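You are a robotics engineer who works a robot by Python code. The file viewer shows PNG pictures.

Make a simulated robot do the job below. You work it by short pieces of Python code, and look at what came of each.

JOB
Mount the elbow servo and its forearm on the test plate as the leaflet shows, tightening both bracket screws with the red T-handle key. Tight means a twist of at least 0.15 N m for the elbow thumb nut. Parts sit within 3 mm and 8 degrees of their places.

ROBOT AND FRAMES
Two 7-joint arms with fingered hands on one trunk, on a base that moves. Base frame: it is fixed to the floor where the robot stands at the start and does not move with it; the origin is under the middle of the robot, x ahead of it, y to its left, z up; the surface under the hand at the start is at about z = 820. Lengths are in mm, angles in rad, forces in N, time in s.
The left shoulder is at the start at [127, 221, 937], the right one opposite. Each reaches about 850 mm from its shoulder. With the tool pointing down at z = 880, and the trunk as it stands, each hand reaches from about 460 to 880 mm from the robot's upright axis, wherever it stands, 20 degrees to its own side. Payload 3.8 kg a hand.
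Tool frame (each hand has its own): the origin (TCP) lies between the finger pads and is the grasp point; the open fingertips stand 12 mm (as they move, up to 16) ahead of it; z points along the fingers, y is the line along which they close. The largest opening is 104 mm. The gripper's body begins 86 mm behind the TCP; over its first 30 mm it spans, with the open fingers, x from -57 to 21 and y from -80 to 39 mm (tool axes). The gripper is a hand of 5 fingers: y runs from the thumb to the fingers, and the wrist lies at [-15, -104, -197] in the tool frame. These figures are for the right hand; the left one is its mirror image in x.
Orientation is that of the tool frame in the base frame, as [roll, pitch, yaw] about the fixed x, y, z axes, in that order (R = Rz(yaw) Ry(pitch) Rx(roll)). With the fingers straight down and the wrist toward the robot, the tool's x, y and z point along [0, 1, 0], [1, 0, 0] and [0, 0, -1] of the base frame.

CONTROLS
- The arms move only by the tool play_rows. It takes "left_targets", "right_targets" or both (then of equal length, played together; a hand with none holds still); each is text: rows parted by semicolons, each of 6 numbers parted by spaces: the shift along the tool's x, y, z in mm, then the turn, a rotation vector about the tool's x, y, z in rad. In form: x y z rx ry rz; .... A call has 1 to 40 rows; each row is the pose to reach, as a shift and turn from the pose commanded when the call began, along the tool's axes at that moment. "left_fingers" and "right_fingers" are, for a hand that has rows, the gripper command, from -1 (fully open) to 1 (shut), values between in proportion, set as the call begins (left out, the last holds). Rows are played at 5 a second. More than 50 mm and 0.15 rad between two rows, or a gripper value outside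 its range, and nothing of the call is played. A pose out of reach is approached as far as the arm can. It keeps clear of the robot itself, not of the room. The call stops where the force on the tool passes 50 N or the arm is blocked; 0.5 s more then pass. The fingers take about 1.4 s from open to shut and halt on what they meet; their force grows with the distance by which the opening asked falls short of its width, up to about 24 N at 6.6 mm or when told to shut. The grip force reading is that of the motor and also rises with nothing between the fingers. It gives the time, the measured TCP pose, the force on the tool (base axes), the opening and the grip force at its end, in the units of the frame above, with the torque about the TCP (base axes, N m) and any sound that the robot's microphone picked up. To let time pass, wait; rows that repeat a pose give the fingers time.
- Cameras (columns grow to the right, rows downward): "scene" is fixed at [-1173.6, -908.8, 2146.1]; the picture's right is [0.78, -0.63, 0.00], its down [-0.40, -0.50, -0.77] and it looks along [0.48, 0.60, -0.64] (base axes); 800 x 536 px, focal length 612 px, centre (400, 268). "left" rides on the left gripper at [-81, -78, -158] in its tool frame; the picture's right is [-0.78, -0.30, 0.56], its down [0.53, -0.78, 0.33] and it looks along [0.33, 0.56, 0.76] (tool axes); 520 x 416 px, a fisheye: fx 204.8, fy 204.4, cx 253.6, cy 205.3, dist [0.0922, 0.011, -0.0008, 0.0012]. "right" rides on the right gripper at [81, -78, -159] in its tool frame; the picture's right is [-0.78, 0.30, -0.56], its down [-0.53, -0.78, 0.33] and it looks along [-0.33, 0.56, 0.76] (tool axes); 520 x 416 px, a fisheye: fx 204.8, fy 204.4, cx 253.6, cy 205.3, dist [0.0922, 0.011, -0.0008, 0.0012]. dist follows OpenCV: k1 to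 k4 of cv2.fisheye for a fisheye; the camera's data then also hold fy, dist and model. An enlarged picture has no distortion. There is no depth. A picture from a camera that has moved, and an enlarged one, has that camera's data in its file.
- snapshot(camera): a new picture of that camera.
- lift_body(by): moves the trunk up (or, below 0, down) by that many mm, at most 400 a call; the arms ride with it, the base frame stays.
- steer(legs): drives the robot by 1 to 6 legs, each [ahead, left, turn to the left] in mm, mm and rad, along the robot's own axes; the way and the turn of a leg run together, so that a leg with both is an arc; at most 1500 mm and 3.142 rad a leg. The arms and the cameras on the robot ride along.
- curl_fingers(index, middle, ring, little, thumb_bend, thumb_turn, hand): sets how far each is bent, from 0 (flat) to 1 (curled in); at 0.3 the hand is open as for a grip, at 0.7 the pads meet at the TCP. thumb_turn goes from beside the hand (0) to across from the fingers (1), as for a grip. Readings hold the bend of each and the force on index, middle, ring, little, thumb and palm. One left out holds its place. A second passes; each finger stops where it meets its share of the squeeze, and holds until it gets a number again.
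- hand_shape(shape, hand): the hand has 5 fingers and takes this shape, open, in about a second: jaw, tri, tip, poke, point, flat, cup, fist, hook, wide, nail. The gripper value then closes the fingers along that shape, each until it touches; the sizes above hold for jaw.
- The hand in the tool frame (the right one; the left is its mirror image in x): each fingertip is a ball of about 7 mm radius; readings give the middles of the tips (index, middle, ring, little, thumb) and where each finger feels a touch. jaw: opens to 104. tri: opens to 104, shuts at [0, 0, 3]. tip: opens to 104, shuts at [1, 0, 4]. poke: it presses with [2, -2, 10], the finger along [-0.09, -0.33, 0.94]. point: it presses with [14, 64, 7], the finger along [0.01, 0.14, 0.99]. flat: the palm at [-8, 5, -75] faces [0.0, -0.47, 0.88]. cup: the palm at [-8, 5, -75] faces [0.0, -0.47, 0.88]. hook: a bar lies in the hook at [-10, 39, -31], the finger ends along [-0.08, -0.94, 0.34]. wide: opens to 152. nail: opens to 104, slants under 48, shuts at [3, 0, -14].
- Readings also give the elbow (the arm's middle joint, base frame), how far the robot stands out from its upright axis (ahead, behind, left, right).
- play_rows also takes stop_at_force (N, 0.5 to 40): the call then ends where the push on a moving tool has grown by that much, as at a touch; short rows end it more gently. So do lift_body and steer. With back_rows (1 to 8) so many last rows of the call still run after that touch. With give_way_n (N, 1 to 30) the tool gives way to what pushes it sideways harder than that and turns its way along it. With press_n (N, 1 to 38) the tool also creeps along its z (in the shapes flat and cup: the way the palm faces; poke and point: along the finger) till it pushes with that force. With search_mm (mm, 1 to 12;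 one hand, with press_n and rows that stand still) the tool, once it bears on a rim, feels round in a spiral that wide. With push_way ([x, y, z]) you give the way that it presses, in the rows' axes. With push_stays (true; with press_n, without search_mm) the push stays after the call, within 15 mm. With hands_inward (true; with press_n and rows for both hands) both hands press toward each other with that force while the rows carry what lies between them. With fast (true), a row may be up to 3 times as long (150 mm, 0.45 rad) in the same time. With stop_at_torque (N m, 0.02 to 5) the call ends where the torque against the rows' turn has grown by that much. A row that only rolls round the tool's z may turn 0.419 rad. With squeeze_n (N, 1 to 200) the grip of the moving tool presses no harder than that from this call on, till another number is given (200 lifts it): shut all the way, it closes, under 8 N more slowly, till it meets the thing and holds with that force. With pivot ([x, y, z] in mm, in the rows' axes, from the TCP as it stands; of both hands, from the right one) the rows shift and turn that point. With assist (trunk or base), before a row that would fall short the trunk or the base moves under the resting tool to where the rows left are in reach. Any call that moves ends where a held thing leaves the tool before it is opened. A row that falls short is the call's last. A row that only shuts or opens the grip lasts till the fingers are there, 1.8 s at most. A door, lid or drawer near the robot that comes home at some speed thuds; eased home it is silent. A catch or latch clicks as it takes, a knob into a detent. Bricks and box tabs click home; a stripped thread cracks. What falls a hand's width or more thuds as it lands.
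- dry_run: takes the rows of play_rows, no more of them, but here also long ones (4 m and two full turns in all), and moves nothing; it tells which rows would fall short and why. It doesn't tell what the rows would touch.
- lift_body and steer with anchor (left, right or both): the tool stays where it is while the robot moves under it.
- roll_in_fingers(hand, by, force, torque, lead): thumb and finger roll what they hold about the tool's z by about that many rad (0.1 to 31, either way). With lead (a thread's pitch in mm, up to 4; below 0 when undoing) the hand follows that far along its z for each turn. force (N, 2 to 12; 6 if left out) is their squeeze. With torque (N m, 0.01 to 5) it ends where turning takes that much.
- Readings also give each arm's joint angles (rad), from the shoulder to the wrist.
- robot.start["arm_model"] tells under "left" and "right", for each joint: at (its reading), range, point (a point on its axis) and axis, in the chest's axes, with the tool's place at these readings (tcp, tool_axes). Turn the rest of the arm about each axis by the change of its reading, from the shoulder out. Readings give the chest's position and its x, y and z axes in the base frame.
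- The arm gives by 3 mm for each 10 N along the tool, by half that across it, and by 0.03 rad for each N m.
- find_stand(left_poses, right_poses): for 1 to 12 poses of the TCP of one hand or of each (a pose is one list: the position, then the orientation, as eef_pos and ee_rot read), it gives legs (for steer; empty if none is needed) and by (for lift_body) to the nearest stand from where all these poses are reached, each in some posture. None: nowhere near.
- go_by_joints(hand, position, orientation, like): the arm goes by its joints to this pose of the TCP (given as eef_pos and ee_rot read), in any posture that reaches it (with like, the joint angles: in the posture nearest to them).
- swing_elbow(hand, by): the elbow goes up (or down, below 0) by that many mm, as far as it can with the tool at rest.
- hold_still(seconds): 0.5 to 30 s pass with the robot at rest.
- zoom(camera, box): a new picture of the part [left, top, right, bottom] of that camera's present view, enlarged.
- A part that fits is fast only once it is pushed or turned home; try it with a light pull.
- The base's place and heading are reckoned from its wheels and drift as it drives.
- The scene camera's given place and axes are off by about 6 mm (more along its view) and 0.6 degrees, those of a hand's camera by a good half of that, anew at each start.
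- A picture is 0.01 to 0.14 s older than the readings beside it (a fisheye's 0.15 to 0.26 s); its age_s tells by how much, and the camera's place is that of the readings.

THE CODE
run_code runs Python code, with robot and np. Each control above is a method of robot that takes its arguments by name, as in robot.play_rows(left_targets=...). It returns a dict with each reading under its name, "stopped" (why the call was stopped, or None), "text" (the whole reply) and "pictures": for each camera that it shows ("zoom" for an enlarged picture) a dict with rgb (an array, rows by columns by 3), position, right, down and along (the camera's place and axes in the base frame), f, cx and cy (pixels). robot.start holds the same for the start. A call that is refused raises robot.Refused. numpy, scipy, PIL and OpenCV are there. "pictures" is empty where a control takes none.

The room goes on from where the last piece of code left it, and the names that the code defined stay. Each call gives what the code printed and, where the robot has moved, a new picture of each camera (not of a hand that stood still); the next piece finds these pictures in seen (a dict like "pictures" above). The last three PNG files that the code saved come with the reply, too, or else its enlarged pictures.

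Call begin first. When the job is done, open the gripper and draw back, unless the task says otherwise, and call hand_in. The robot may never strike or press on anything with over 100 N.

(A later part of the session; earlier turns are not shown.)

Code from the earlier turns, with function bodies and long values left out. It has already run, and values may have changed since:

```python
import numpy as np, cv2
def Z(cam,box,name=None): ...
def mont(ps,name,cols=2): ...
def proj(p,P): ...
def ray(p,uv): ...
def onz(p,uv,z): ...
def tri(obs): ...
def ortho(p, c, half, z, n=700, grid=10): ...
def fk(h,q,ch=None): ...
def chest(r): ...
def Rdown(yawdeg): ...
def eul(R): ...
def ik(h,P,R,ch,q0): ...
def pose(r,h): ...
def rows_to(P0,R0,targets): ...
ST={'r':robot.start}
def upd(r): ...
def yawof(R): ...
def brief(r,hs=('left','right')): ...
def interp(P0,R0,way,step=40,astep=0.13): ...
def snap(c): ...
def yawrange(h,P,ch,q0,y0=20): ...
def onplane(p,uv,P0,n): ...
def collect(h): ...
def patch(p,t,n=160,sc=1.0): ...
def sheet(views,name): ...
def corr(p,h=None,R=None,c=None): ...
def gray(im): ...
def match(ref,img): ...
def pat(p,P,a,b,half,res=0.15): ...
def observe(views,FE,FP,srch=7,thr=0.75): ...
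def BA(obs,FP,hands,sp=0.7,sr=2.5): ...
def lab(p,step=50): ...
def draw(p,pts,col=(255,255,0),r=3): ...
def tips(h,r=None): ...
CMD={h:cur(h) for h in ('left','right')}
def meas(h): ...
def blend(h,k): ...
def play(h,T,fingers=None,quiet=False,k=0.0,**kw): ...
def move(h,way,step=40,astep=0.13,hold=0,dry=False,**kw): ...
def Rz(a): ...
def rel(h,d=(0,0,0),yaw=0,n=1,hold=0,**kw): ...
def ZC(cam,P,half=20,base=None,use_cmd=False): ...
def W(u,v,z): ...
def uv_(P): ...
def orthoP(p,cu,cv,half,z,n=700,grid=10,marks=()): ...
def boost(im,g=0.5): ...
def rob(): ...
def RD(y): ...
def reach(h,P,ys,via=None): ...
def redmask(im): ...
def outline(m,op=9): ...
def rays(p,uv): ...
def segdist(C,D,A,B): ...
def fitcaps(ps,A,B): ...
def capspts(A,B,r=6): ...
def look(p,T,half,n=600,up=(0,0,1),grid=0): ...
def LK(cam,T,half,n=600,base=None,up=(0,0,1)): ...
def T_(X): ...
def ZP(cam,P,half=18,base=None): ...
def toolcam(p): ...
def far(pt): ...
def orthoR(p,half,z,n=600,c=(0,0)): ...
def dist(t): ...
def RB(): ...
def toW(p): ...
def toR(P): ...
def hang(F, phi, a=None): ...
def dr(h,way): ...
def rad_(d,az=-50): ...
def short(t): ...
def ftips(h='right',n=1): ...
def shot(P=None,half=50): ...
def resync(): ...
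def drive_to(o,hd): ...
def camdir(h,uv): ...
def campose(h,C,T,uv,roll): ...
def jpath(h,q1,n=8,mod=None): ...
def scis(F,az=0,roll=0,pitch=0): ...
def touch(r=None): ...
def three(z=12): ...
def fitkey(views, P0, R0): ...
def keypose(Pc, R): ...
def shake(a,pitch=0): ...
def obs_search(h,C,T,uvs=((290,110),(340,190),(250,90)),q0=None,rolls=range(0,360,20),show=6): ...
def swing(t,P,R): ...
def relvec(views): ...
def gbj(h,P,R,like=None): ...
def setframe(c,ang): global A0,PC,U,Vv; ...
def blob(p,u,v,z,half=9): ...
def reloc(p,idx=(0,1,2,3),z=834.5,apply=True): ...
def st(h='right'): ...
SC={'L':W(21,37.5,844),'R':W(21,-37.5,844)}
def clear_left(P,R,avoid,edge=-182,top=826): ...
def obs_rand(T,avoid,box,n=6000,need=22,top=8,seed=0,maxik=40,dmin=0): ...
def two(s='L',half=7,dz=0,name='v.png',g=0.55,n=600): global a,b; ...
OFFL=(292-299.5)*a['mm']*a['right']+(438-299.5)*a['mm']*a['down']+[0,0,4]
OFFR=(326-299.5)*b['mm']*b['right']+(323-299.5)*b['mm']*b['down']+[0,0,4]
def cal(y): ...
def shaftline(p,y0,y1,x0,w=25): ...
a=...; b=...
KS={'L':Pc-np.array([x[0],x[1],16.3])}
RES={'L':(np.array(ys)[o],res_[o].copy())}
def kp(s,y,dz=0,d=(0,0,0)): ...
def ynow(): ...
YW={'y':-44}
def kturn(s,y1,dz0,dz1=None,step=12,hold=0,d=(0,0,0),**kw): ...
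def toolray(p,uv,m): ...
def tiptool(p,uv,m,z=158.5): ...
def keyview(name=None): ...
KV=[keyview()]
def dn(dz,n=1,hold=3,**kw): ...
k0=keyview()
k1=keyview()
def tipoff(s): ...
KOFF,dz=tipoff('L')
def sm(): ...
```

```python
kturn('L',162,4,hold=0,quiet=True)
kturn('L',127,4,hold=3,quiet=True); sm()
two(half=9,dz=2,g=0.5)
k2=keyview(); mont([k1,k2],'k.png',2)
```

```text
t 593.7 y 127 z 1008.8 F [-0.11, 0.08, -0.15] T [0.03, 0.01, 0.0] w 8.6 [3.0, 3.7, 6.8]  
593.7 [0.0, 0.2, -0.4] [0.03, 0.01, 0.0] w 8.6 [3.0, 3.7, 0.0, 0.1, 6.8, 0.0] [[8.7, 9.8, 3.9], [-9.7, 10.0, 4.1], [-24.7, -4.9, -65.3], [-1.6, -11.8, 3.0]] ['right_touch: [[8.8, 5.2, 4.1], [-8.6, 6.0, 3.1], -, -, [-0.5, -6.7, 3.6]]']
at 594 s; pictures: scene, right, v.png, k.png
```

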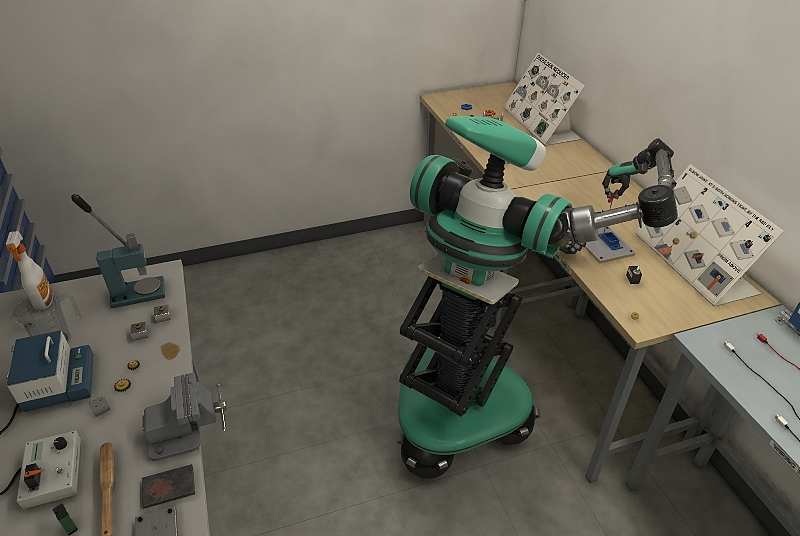

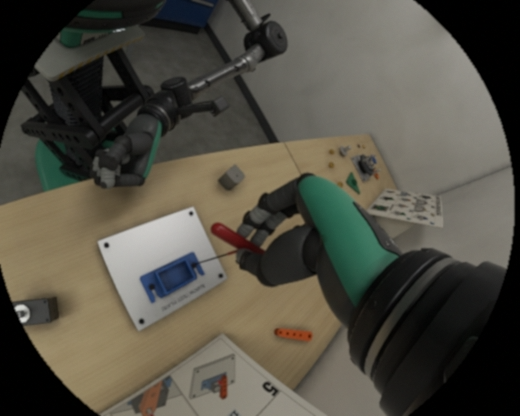

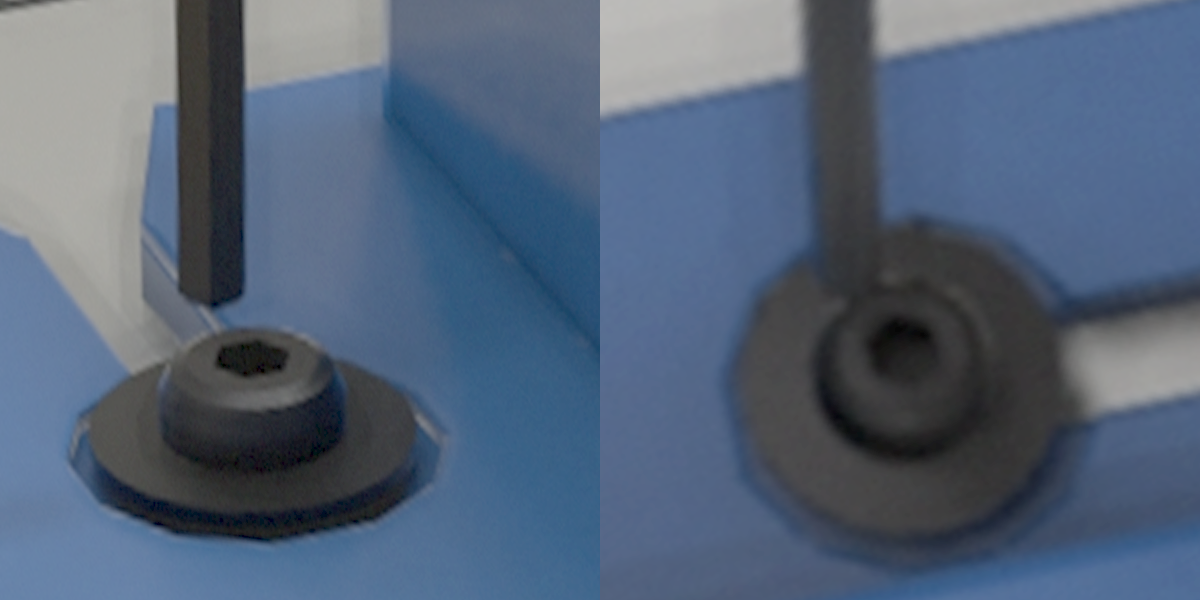

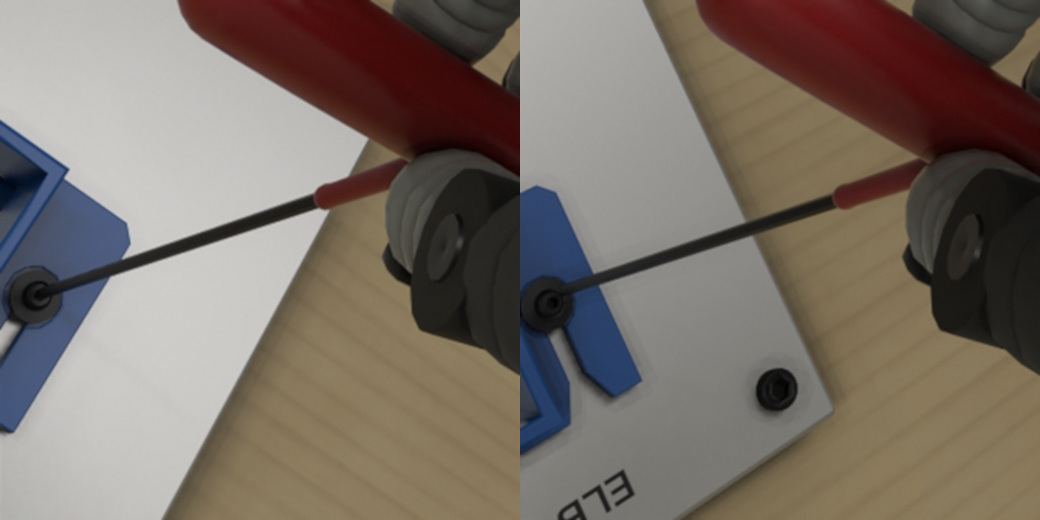

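```python
from scipy.ndimage import gaussian_filter, gaussian_filter1d, map_coordinates
from scipy.optimize import minimize
def G_(p,s=1.5): return gaussian_filter(p['rgb'][...,1].astype(float)*0.6+p['rgb'][...,0]*0.2+p['rgb'][...,2]*0.2,s)
def elev(p): return np.arcsin(-p['along'][2])
def hexfit(p,c0):
    g=G_(p,1.5); s=np.sin(elev(p)); mm=p['mm']; th=np.linspace(0,2*np.pi,120,endpoint=False)
    def pts(x,dr):
        ph=th-x[2]; r=(x[3]+dr)/np.cos((ph%(np.pi/3))-np.pi/6)
        return x[0]+r*np.sin(th)/mm, x[1]+r*np.cos(th)*s/mm
    def f(x):
        xi,yi=pts(x,-0.15); xo,yo=pts(x,0.15)
        return np.mean(map_coordinates(g,[yi,xi],order=1)-map_coordinates(g,[yo,xo],order=1))
    best=None
    for ph in np.radians([-20,0,20]):
        x0=np.array([c0[0],c0[1],ph,1.1]); r=minimize(f,x0,method='Nelder-Mead',options=dict(initial_simplex=np.vstack([x0,x0+np.diag([4,3,0.15,0.05])]),xatol=1e-3,fatol=1e-4))
        if best is None or r.fun<best.fun: best=r
    x=best.x; return x[:2],(np.degrees(x[2])+30)%60-30,x[3],best.fun,pts(x,0)
def keyline(p,x0,y0,y1):
    g=G_(p,1.2); mm=p['mm']; gx=np.gradient(np.log(g+8),axis=1); X=[];Y=[];Wd=[]
    for y in range(int(y0),int(y1)-5,6):
        row=gx[y:y+6].mean(0); best=None; w=int(2.5/mm)
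        lo=max(1,int(x0-w-1.2/mm)); hi=min(len(row)-2,int(x0+w+1.2/mm))
        S=np.minimum(-row[lo:hi,None],row[None,lo:hi])+0.3*(-row[lo:hi,None]+row[None,lo:hi]); D=(np.arange(lo,hi)[None]-np.arange(lo,hi)[:,None])*mm
        S[(D<1.8)|(D>2.5)]=-9; i,j=np.unravel_index(np.argmax(S),S.shape); i+=lo; j+=lo
        def cen(k,sg):
            n=int(0.25/mm)+1; ks=np.arange(k-n,k+n+1).clip(0,len(row)-1); wv=np.maximum(sg*np.gradient(g[y:y+6].mean(0))[ks],0)**2; return (ks*wv).sum()/max(wv.sum(),1e-9)
        l,r=cen(i,-1),cen(j,1); X.append((l+r)/2); Y.append(y+2.5); Wd.append((r-l)*mm)
    X=np.array(X);Y=np.array(Y); ok=np.ones(len(X),bool)
    for it in range(4):
        c=np.polyfit(Y[ok],X[ok],1); e=X-np.polyval(c,Y); ok=np.abs(e)<max(2.0*np.median(np.abs(e)),0.3)
    return c,np.median(np.abs(e))*mm,np.median(Wd)
def symx(p,c0,r0=1.6,r1=5.3,ymin=-0.3):
    g=np.log(G_(p,2)+8); gx=np.gradient(g,axis=1); gy=np.gradient(g,axis=0); mm=p['mm']; s=np.sin(elev(p))
    dx,dy=np.meshgrid(np.arange(0.2,r1,0.06),np.arange(ymin,r1+1,0.1)); m=(np.hypot(dx,dy)>r0)&(np.hypot(dx,dy/s-0.8)<r1); dx=dx[m]/mm; dy=dy[m]/mm
    xs=np.arange(-12,12.1,0.5)+c0[0]; sc=[]
    for x in xs:
        l=map_coordinates(gx,[c0[1]+dy,x-dx],order=1); r=map_coordinates(gx,[c0[1]+dy,x+dx],order=1); sc.append(-(l*r).sum())
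    return xs[np.argmax(sc)]
def views(s,half=13,dz=4,n=867):
    T=SC[s]+[0,0,dz]
    return LK('left',T+OFFL,half,n),LK('right',T+OFFR+[0,0,dz*2],half,n)
A0_,B0_=views('L')
mont([boost(A0_['rgb'],0.5),boost(B0_['rgb'],0.6)],'v.png')
```

```text
at 594 s; pictures: v.png
```

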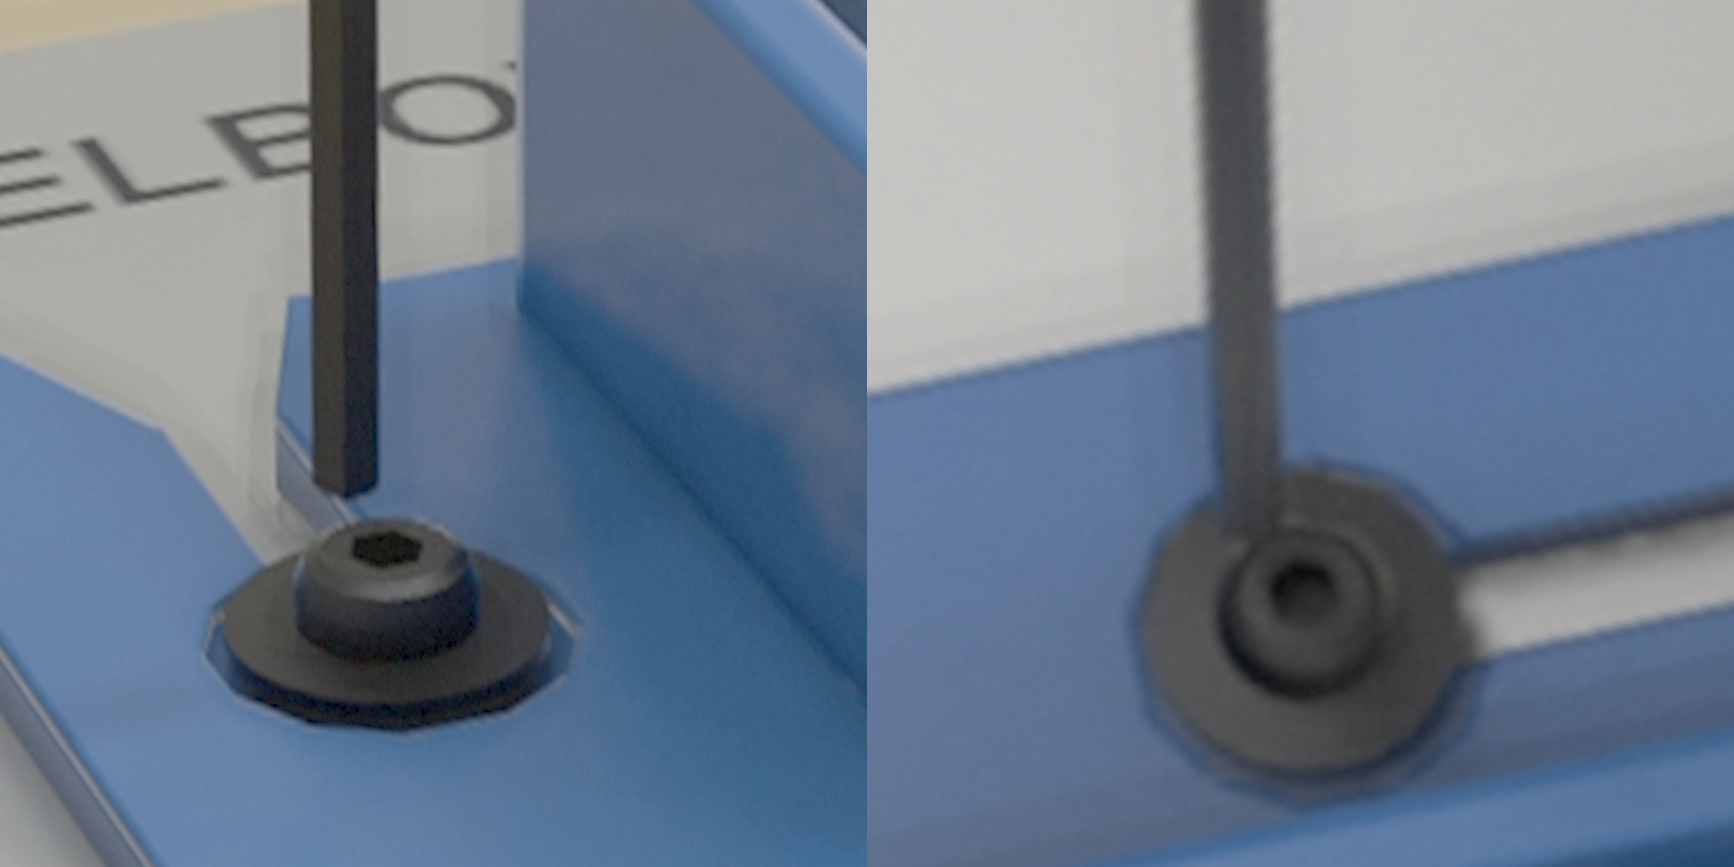

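```python
hl=hexfit(A0_,(386,549)); print(hl[:4],symx(A0_,hl[0]))
hr=hexfit(B0_,(434,592)); print(hr[:4],symx(B0_,hr[0]))
cl=keyline(A0_,345,20,460); cr=keyline(B0_,378,20,440); print(cl,cr,np.polyval(cl[0],485),np.polyval(cr[0],510))
def az(p): return np.degrees(np.arctan2(-p['along'][1],-p['along'][0]))
print(az(A0_),az(B0_),(az(A0_)+hl[1])%60,(az(B0_)+hr[1])%60)
def ov(p,h,c,half=200):
    im=boost(p['rgb'],0.5).copy()
    for x,y in zip(*h[4]): im[int(round(y)),int(round(x))]=(255,255,0)
    for y in range(0,int(h[0][1]),3): im[y,int(round(np.polyval(c[0],y)))]=(255,0,0)
    x,y=map(int,h[0]); return cv2.resize(im[y-half:y+half,x-half:x+half],None,fx=1.5,fy=1.5)
mont([ov(A0_,hl,cl),ov(B0_,hr,cr)],'v.png')
```

```text
(array([385.8 , 549.33]), np.float64(-7.842648134257573), np.float64(1.0559361545463783), np.float64(-16.710859698462464)) 386.30286478359676
(array([435.85, 593.01]), np.float64(13.414496406670615), np.float64(1.0042147809538968), np.float64(-11.463923092774632)) 434.3512692630306
(array([  0.01, 342.85]), np.float64(0.004304135144261327), np.float64(2.0467706306066997)) (array([  0.04, 363.67]), np.float64(0.011076084104397605), np.float64(2.100379355395032)) 345.526146126667 381.7817315873731
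136.60978653757041 -124.74186846072374 8.767138403312856 8.672627945946886
at 594 s; pictures: v.png
```

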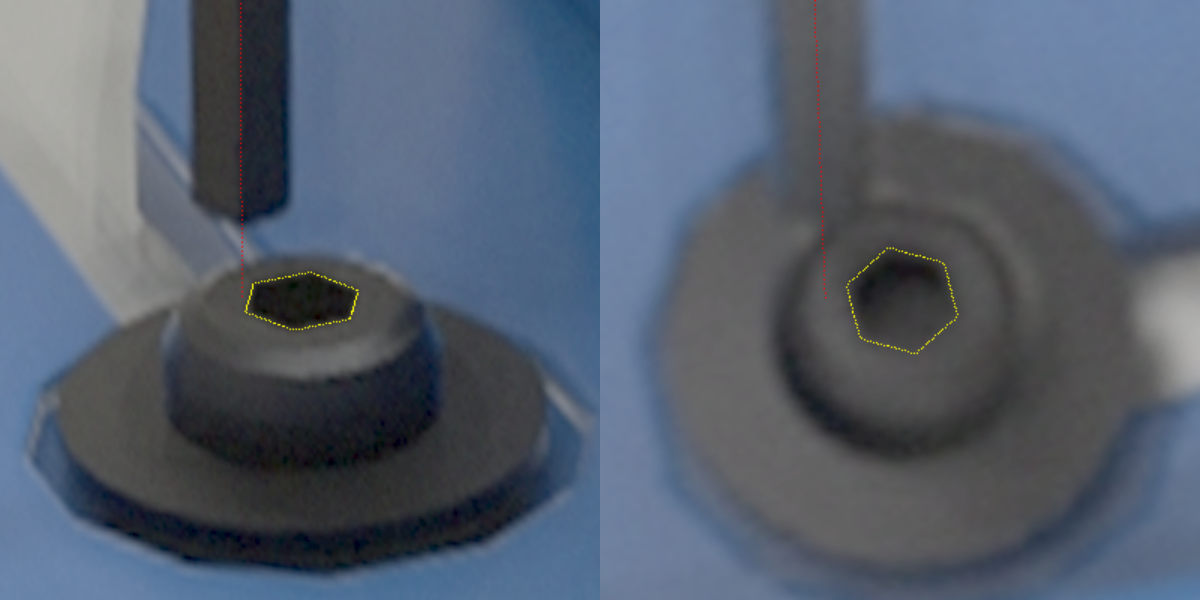

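```python
REF={}
def setref(pa,pb,ca,cb):
    hl=hexfit(pa,ca); hr=hexfit(pb,cb); xr=(symx(pb,hr[0])+hr[0][0])/2
    REF['a']=(pa,hl[0]); REF['b']=(pb,np.array([xr,hr[0][1]]))
    ph=(az(pa)+hl[1])%60; print('socket phase',round(ph,1),round((az(pb)+hr[1])%60,1),'apothem',round(hl[3],2),round(hr[3],2),hl[0],hr[0],xr); return ph
def locate(p,key):
    p0,c=REF[key]; mm=p0['mm']; h=int(6.0/mm); x,y=int(round(c[0])),int(round(c[1])); y0=y-int(2.5/mm); y1=min(y+int(6.5/mm),p0['rgb'].shape[0]-1)
    f=lambda q: (np.log(G_(q,2)+8)-gaussian_filter(np.log(G_(q,2)+8),20)).astype(np.float32)
    t=f(p0)[y0:y1,x-h:x+h]; yy,xx=np.mgrid[y0:y1,x-h:x+h]
    m=~((np.abs(xx-c[0])*mm<3.0)&((yy-c[1])*mm<1.5))
    I=cv2.copyMakeBorder(f(p),0,120,0,0,cv2.BORDER_CONSTANT,value=0)
    t=(t-t[m].mean())*m
    S=cv2.matchTemplate(I,t.astype(np.float32),cv2.TM_CCORR); j,i=np.unravel_index(np.argmax(S),S.shape)
    sub=lambda a,b,c_: 0.5*(a-c_)/(a-2*b+c_)
    return np.array([i+sub(*S[j,i-1:i+2])-(x-h)+c[0],j+sub(*S[j-1:j+2,i])-y0+c[1]])
def offs(s,h=0.3,show=False,guess=(0,0)):
    global a,b
    a,b=views(s); ca=locate(a,'a'); cb=locate(b,'b')
    la=keyline(a,ca[0]+guess[0]/a['mm'],20,ca[1]-(2.0+h)/a['mm']); lb=keyline(b,cb[0]-8+guess[1]/b['mm'],20,cb[1]-4.8/b['mm'])
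    ea=(np.polyval(la[0],ca[1]-h*0.88/a['mm'])-ca[0])*a['mm']; eb=(np.polyval(lb[0],cb[1]-h*0.32/b['mm'])-cb[0])*b['mm']
    e=np.linalg.solve(np.array([a['right'][:2],b['right'][:2]]),[ea,eb])
    print('   off l %.2f r %.2f  xy %s  w %.2f %.2f'%(ea,eb,e.round(2),la[2],lb[2]))
    ST['c']=(ca,cb)
    if show: showc(show)
    return np.r_[e,0]
def showc(name='v.png',half=170):
    ims=[]
    for p,c,g in zip((a,b),ST['c'],(0.45,0.55)):
        x,y=int(round(c[0])),int(round(c[1])); im=cv2.resize(boost(p['rgb'],g)[y-half:y+half,x-half:x+half],None,fx=1.5,fy=1.5,interpolation=cv2.INTER_CUBIC); k=int(half*1.5); im[-40:,k]=(255,255,0); im[k,:40]=(255,255,0); ims.append(im)
    mont(ims,name)
ph=setref(A0_,B0_,(386,549),(434,592))
e=offs('L',3,guess=(-1.2,-1.6))
hd=A0_['along'].copy(); hd[2]=0; hd/=np.linalg.norm(hd)
hgt=(2.11-np.sin(elev(A0_))*(e@hd))/np.cos(elev(A0_)); print('height',hgt,CMD['right'][0][2]-hgt)
def nudge(d=(0,0,0),yaw=0,hold=2,n=1,**kw):
    P0,R0=CMD['right']; T=[]
    for i in range(1,n+1):
        R1=Rz(yaw*i/n)@R0; T.append((P0+R0@KOFF+np.array(d,float)*i/n-R1@KOFF,R1))
    YW['y']+=yaw
    return play('right',T+[T[-1]]*hold,quiet=True,**kw)
nudge(-e+[0,0,-(hgt-1.2)],yaw=122.1-127,n=2)
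for i in range(3):
    e=offs('L',1.2,show='v.png' if i==2 else False)
    if i<2: nudge(-e)
sm()
```

```text
socket phase 8.8 8.7 apothem -16.71 -11.46 [385.8  549.33] [435.85 593.01] 435.1012692630306
   off l -1.21 r -1.56  xy [-0.45  2.1 ]  w 2.05 2.11
height 3.371639523739512 1005.4320162030673
   off l 1.37 r 1.63  xy [ 0.33 -2.2 ]  w 2.09 2.11
   off l 0.97 r 1.08  xy [ 0.15 -1.49]  w 2.10 2.09
   off l -0.32 r -0.38  xy [-0.07  0.51]  w 2.13 2.09
t 596.0 y 122.1 z 1006.6 F [0.18, 0.56, 0.08] T [-0.01, 0.02, 0.0] w 7.8 [3.0, 3.6, 6.6]
at 596 s; pictures: scene, right, v.png
```

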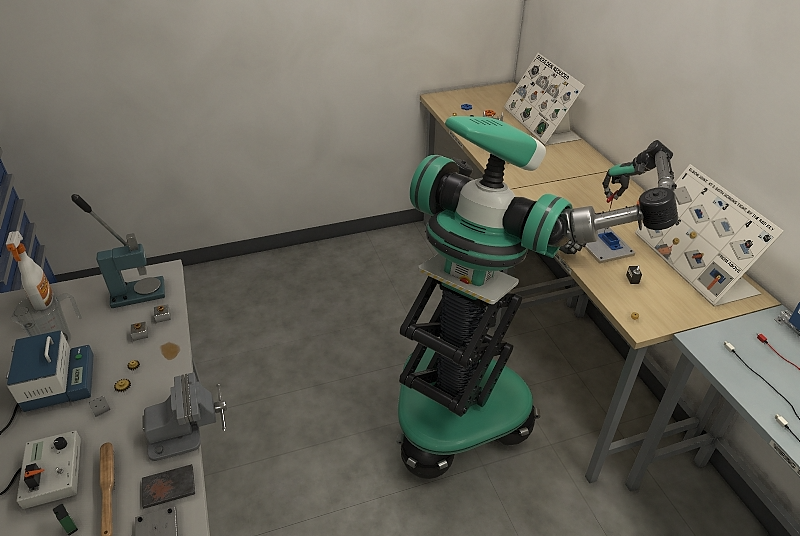

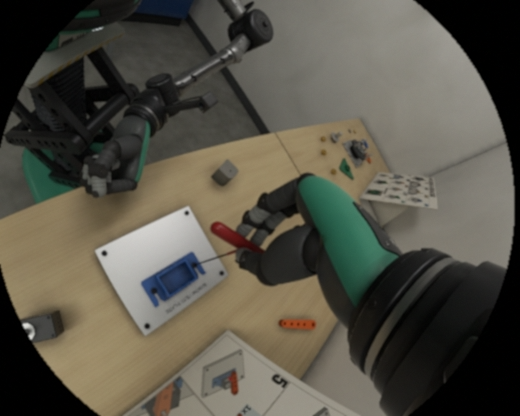

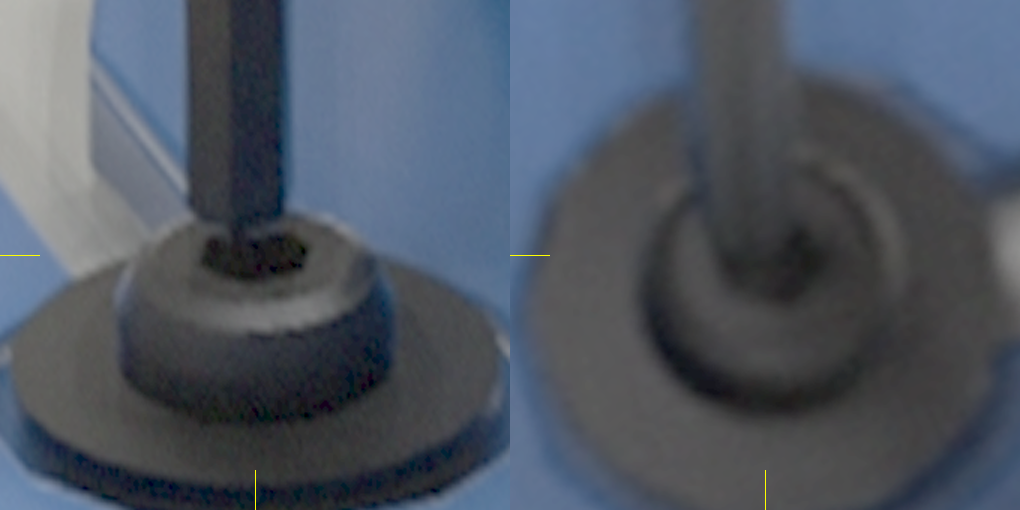

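```python
st()
def gripview():
    return robot.zoom(camera='right',box=[205,210,285,280])['pictures']['zoom']
k3=keyview(); g3=gripview(); mont([k2,k3,g3],'k.png',3)
r=upd(robot.hold_still(seconds=0.6)); e=offs('L',1.2); st()
r=upd(robot.hold_still(seconds=0.6)); e=offs('L',1.2); st()
```

```text
596.0 [0.4, -0.4, 0.3] [-0.01, 0.02, 0.0] w 7.8 [3.0, 3.6, 0.0, 0.1, 6.6, 0.1] [[8.7, 11.6, 4.2], [-9.7, 10.0, 4.1], [-24.7, -4.9, -65.3], [0.1, -12.1, 3.8]] ['right_touch: [[8.8, 6.3, 5.9], [-8.6, 4.6, 4.9], -, -, [-0.2, -6.7, 4.0]]'] 
   off l -0.58 r -0.38  xy [0.1  0.71]  w 2.14 2.08
596.6 [-0.2, -0.3, 0.2] [-0.01, 0.0, -0.03] w 7.8 [3.0, 3.6, 0.1, 0.0, 6.6, 0.0] [[8.7, 11.6, 4.2], [-9.7, 10.0, 4.1], [-24.7, -4.9, -65.3], [0.1, -12.1, 3.8]] ['right_touch: [[9.1, 5.9, 4.6], [-8.8, 4.6, 4.7], -, -, [0.5, -5.2, 4.6]]'] 
   off l -0.57 r -0.37  xy [0.1  0.69]  w 2.14 2.09
597.2 [-0.5, -0.1, 0.9] [0.0, -0.02, 0.02] w 7.8 [3.0, 3.6, 0.0, 0.1, 6.6, 0.1] [[8.7, 11.6, 4.2], [-9.7, 10.0, 4.1], [-24.7, -4.9, -65.3], [0.1, -12.1, 3.8]] ['right_touch: [[8.5, 4.9, 4.9], [-9.4, 4.7, 5.1], -, -, [0.4, -5.7, 4.2]]']
at 597 s; pictures: scene, k.png
```

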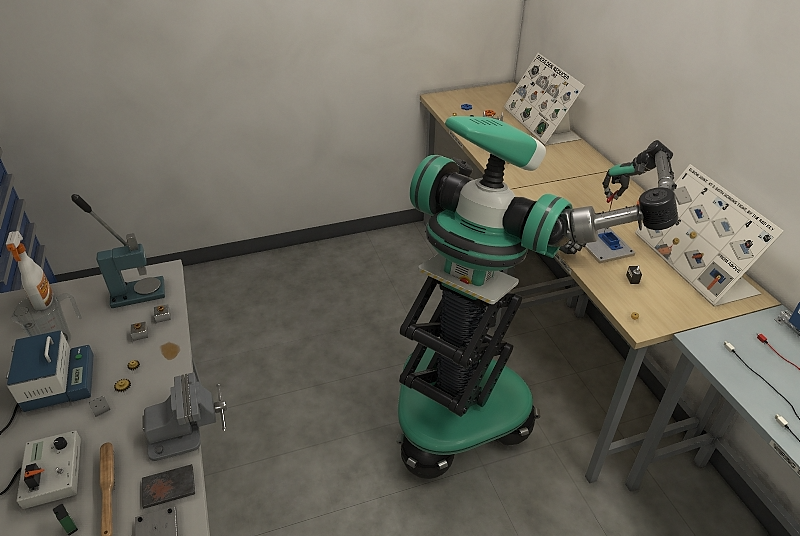

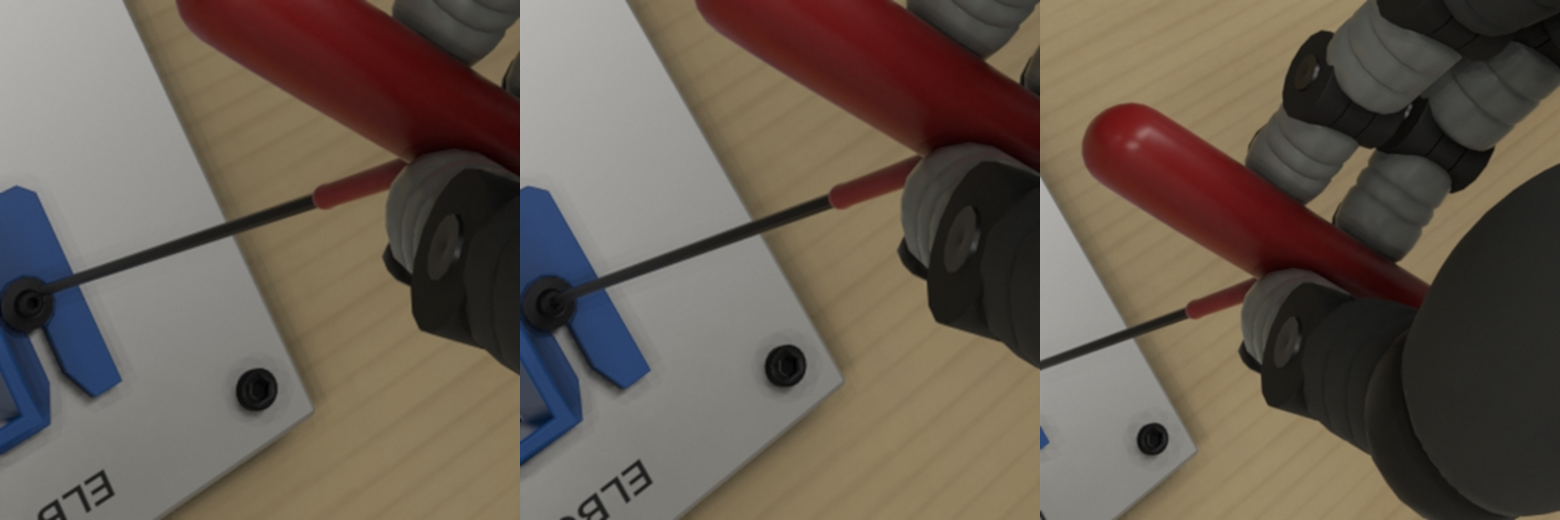

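```python
nudge(-e+[0,0,-0.9],hold=5)
for i in range(5):
    e=offs('L',0.5)
    if np.linalg.norm(e)<0.06: break
    nudge(-0.9*e,hold=5)
else: e=offs('L',0.5)
showc(); sm()
```

```text
off l 0.96 r -2.88  xy [-2.72  1.24]  w 2.13 2.03
   off l 0.92 r -2.72  xy [-2.57  1.16]  w 2.14 2.14
   off l 0.89 r -2.71  xy [-2.53  1.16]  w 2.16 2.14
   off l 0.89 r -2.67  xy [-2.49  1.13]  w 2.16 2.16
   off l 0.86 r -2.65  xy [-2.45  1.13]  w 2.15 2.17
   off l 0.84 r -2.63  xy [-2.41  1.12]  w 2.14 2.19
t 605.0 y 122.1 z 1005.7 F [-0.4, -0.22, 1.07] T [0.03, 0.05, 0.01] w 7.5 [3.7, 3.8, 7.1]
at 605 s; pictures: scene, right, v.png
```

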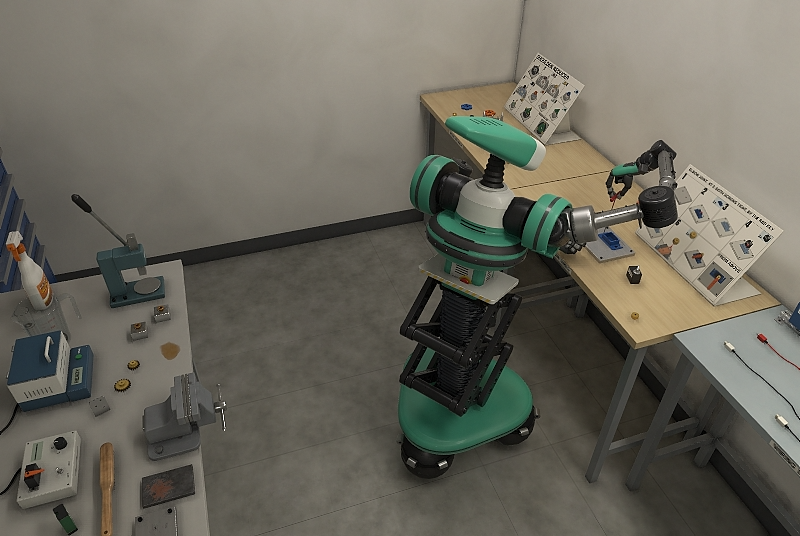

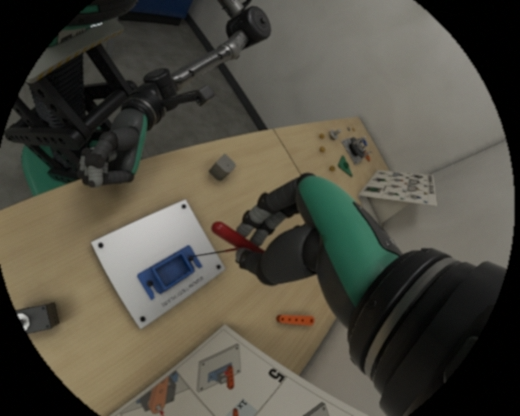

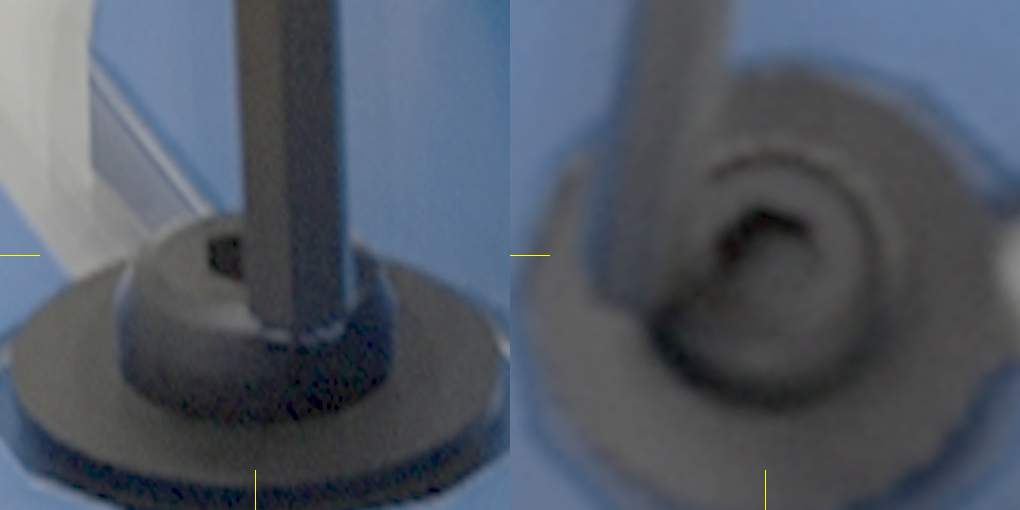

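```python
st()
nudge([0,0,-0.5],hold=0)
nudge([-11.5,5.2,-0.3],n=4,hold=3); sm(); st()
k4=keyview(); g4=gripview(); e=offs('L',0.0,guess=(0.9,-2.7)); showc('v.png',200)
mont([k2,k4,g4],'k.png',3)
```

```text
605.0 [0.2, 0.5, 0.7] [0.03, 0.05, 0.01] w 7.5 [3.7, 3.8, 0.0, 0.0, 7.1, 0.1] [[9.3, 11.8, 5.1], [-9.6, 10.7, 3.1], [-24.7, -4.9, -65.3], [-0.1, -12.3, 3.4]] ['right_touch: [[9.5, 6.1, 3.7], [-9.1, 4.8, 4.7], -, -, [0.8, -6.9, 3.7]]'] 
t 606.8 y 122.1 z 1004.9 F [-0.04, 0.21, -0.32] T [0.03, -0.01, 0.03] w 7.5 [2.9, 4.2, 7.4]  
606.8 [0.1, -0.1, 0.2] [0.03, -0.01, 0.03] w 7.5 [2.9, 4.2, 0.0, 0.1, 7.4, 0.0] [[9.3, 11.8, 5.1], [-9.6, 10.7, 3.1], [-24.7, -4.9, -65.3], [-0.1, -10.9, 2.8]] ['right_touch: [[8.7, 5.8, 5.0], [-9.6, 5.7, 3.7], -, -, [-1.5, -5.7, 4.1]]'] 
   off l 0.65 r -6.68  xy [-5.28  4.09]  w 2.10 1.92
at 607 s; pictures: scene, right, v.png, k.png
```

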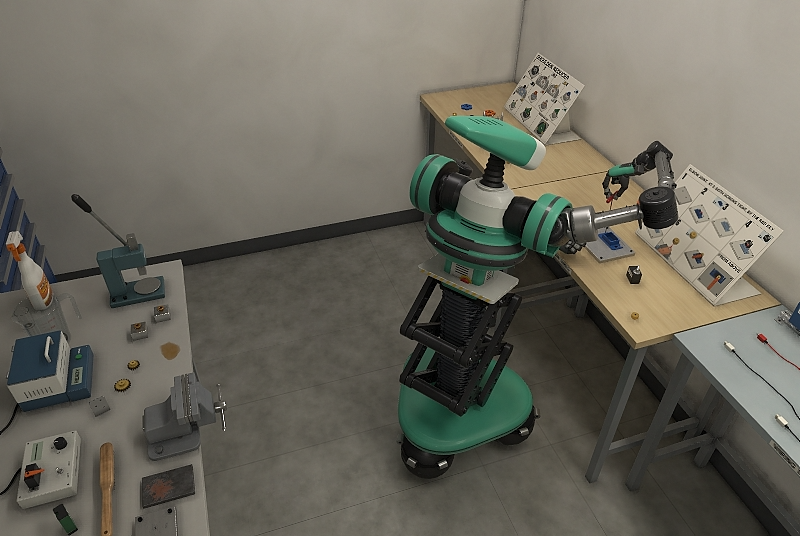

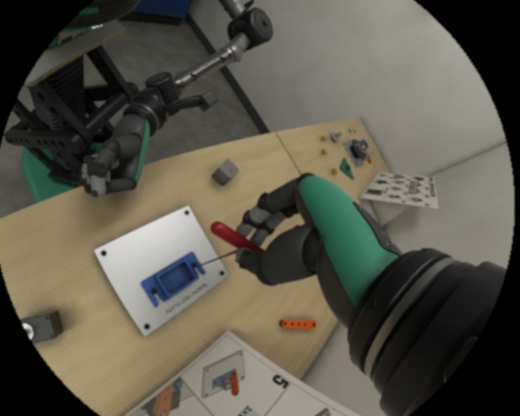

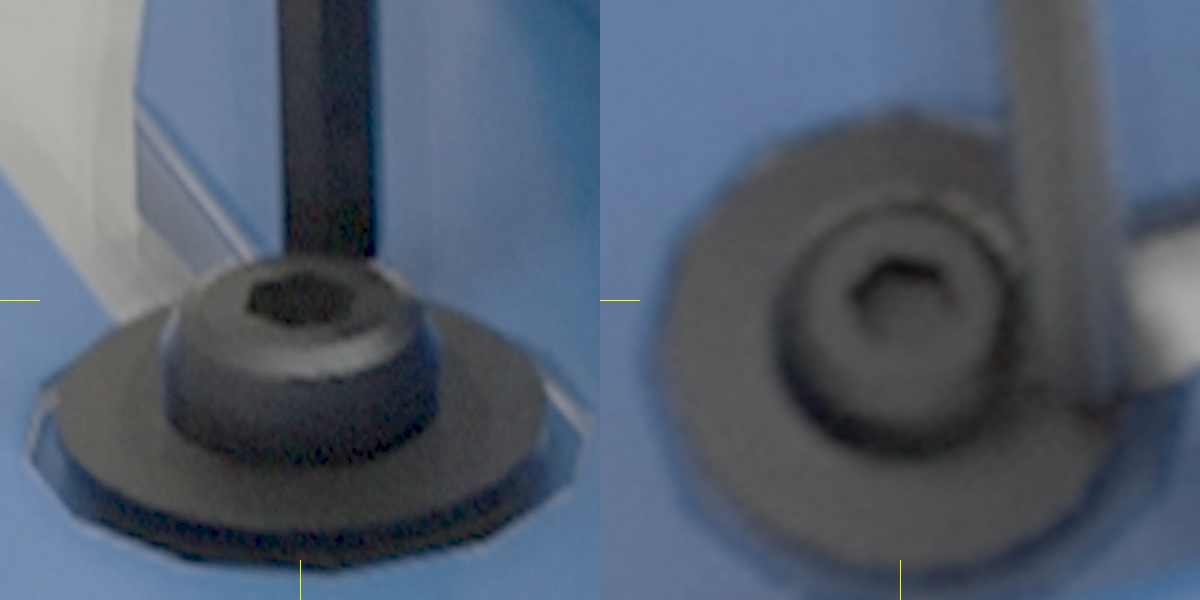

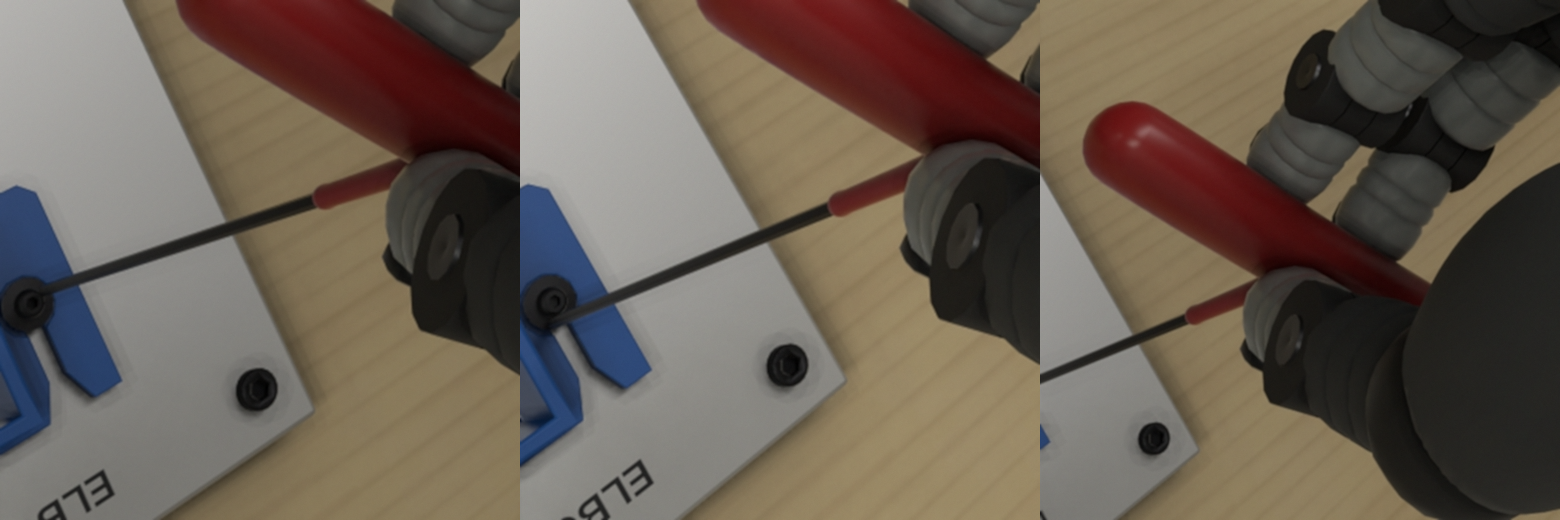

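```python
for i in range(5):
    nudge([0,0,-0.8],hold=2); sm()
    if ST['r']['right_force'][2]>7.5: break
r=upd(robot.hold_still(seconds=2)); sm(); st()
k5=keyview(); g5=gripview(); a,b=views('L')
mont([k4,k5,g5],'k.png',3); mont([cv2.resize(boost(p['rgb'],0.5),(520,520)) for p in (a,b)],'v.png')
```

```text
t 607.5 y 122.1 z 1004.1 F [-0.17, -0.39, -0.41] T [-0.02, 0.0, -0.02] w 7.5 [3.0, 4.1, 7.4]  
t 608.3 y 122.1 z 1003.3 F [0.0, 0.17, 0.09] T [-0.01, 0.04, -0.01] w 8.9 [2.8, 4.0, 6.7]  
t 608.9 y 122.1 z 1002.5 F [-0.11, -0.21, -0.63] T [-0.03, 0.03, -0.01] w 9.2 [2.9, 3.9, 6.7]  
t 609.6 y 122.1 z 1001.7 F [-0.53, -0.14, 0.31] T [0.05, -0.02, 0.0] w 9.2 [3.0, 3.9, 6.8]  
t 610.3 y 122.1 z 1000.9 F [0.3, -0.23, 0.81] T [-0.02, 0.01, 0.03] w 9.2 [3.0, 4.2, 6.8]  
t 612.3 y 122.1 z 1000.9 F [0.09, 0.01, 0.82] T [0.0, -0.01, -0.01] w 9.6 [3.2, 4.2, 7.6]  
612.3 [-0.8, -0.2, -0.2] [0.0, -0.01, -0.01] w 9.6 [3.2, 4.2, 0.0, 0.0, 7.6, 0.0] [[9.3, 11.8, 5.1], [-9.0, 10.5, 4.1], [-24.7, -4.9, -65.3], [-1.2, -11.1, 1.5]] ['right_touch: [[8.5, 5.3, 3.7], [-9.3, 5.3, 4.6], -, -, [-0.7, -7.4, 3.5]]']
at 612 s; pictures: scene, k.png, v.png
```

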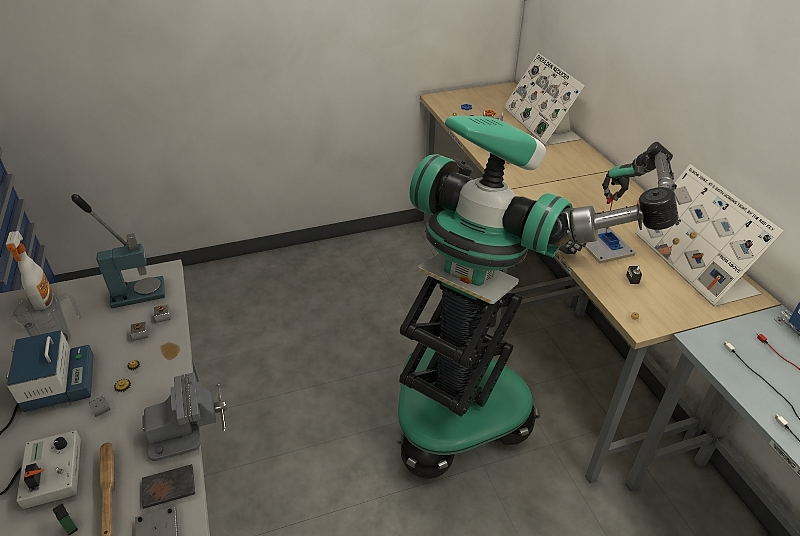

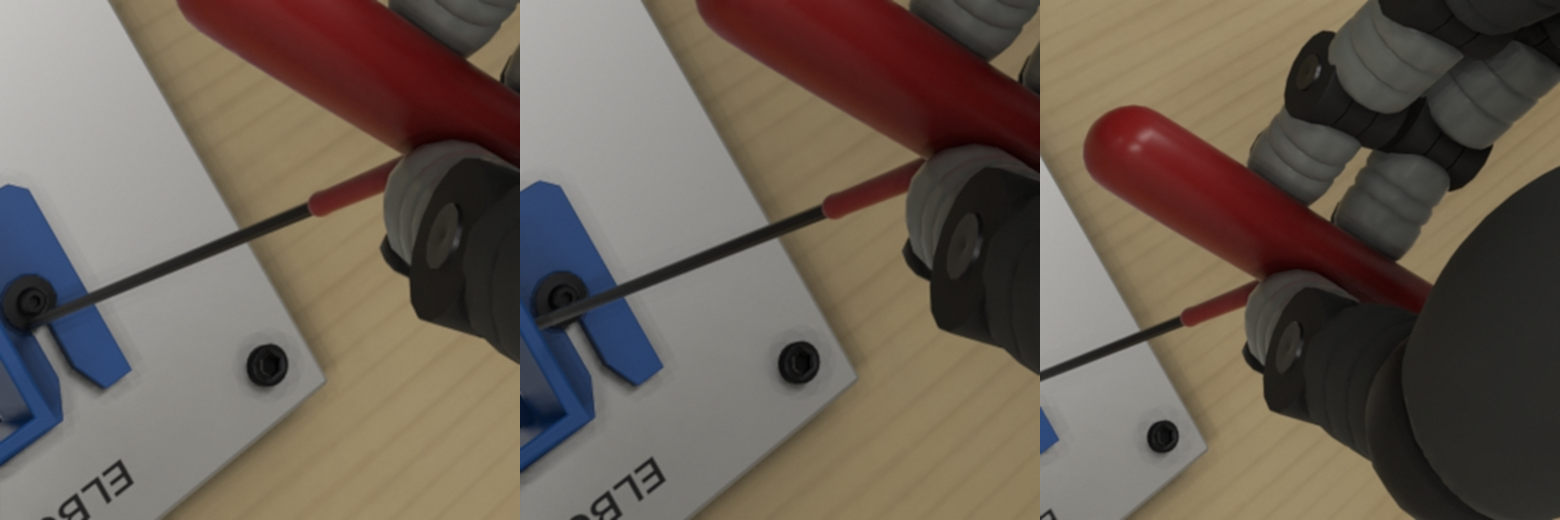

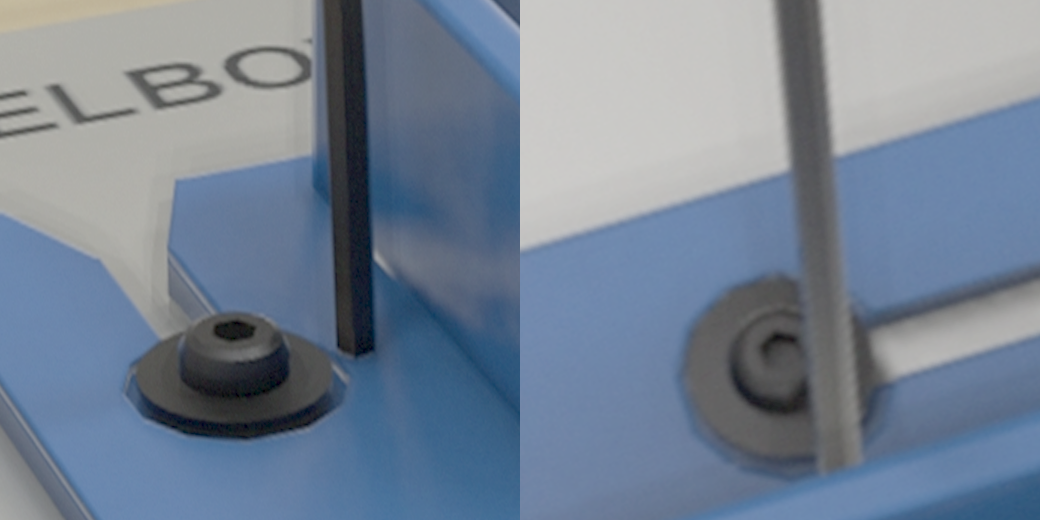

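```python
def kdir(pa,la,pb,lb):
    ns=[]
    for p,l in ((pa,la),(pb,lb)):
        r0=ray(p,(np.polyval(l[0],0),0)); r1=ray(p,(np.polyval(l[0],400),400)); ns.append(np.cross(r0,r1))
    d=np.cross(*ns); return d/d[2]
la=keyline(a,580,20,560); lb=keyline(b,480,20,420); up=kdir(a,la,b,lb); print(la,lb,up,up*155)
nudge([0,0,-0.7],hold=1); sm()
nudge(np.r_[-up[:2]*155*1.25,0],n=4,hold=4); sm()
a,b=views('L'); la=keyline(a,590,20,560); lb=keyline(b,520,20,420); up=kdir(a,la,b,lb); print(up*155); st()
k6=keyview()
mont([cv2.resize(boost(p['rgb'],0.5),(520,520)) for p in (a,b)]+[k6],'v.png',3)
```

```text
(array([  0.04, 572.04]), np.float64(0.006802000359157177), np.float64(1.995896249773463)) (array([  0.09, 461.6 ]), np.float64(0.011518391172995936), np.float64(2.1914766758005615)) [-0.    0.06  1.  ] [ -0.45   9.34 155.  ]
t 612.8 y 122.1 z 1000.2 F [0.6, 0.2, 2.6] T [0.0, 0.01, -0.02] w 9.7 [3.3, 4.3, 7.9]  
t 614.5 y 122.1 z 1000.2 F [0.02, -0.24, 3.21] T [-0.02, 0.0, -0.01] w 9.7 [3.5, 4.8, 7.9]  
[ -0.26  -1.89 155.  ]
614.5 [-0.3, 1.0, 3.4] [-0.02, 0.0, -0.01] w 9.7 [3.5, 4.8, 0.0, 0.0, 7.9, 0.0] [[9.3, 10.2, 2.9], [-9.0, 9.8, 3.3], [-24.7, -4.9, -65.3], [-1.2, -11.1, 1.5]] ['right_touch: [[9.0, 4.6, 4.0], [-9.6, 4.8, 4.6], -, -, [-1.1, -6.6, 3.3]]']
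at 615 s; pictures: scene, right, v.png
```

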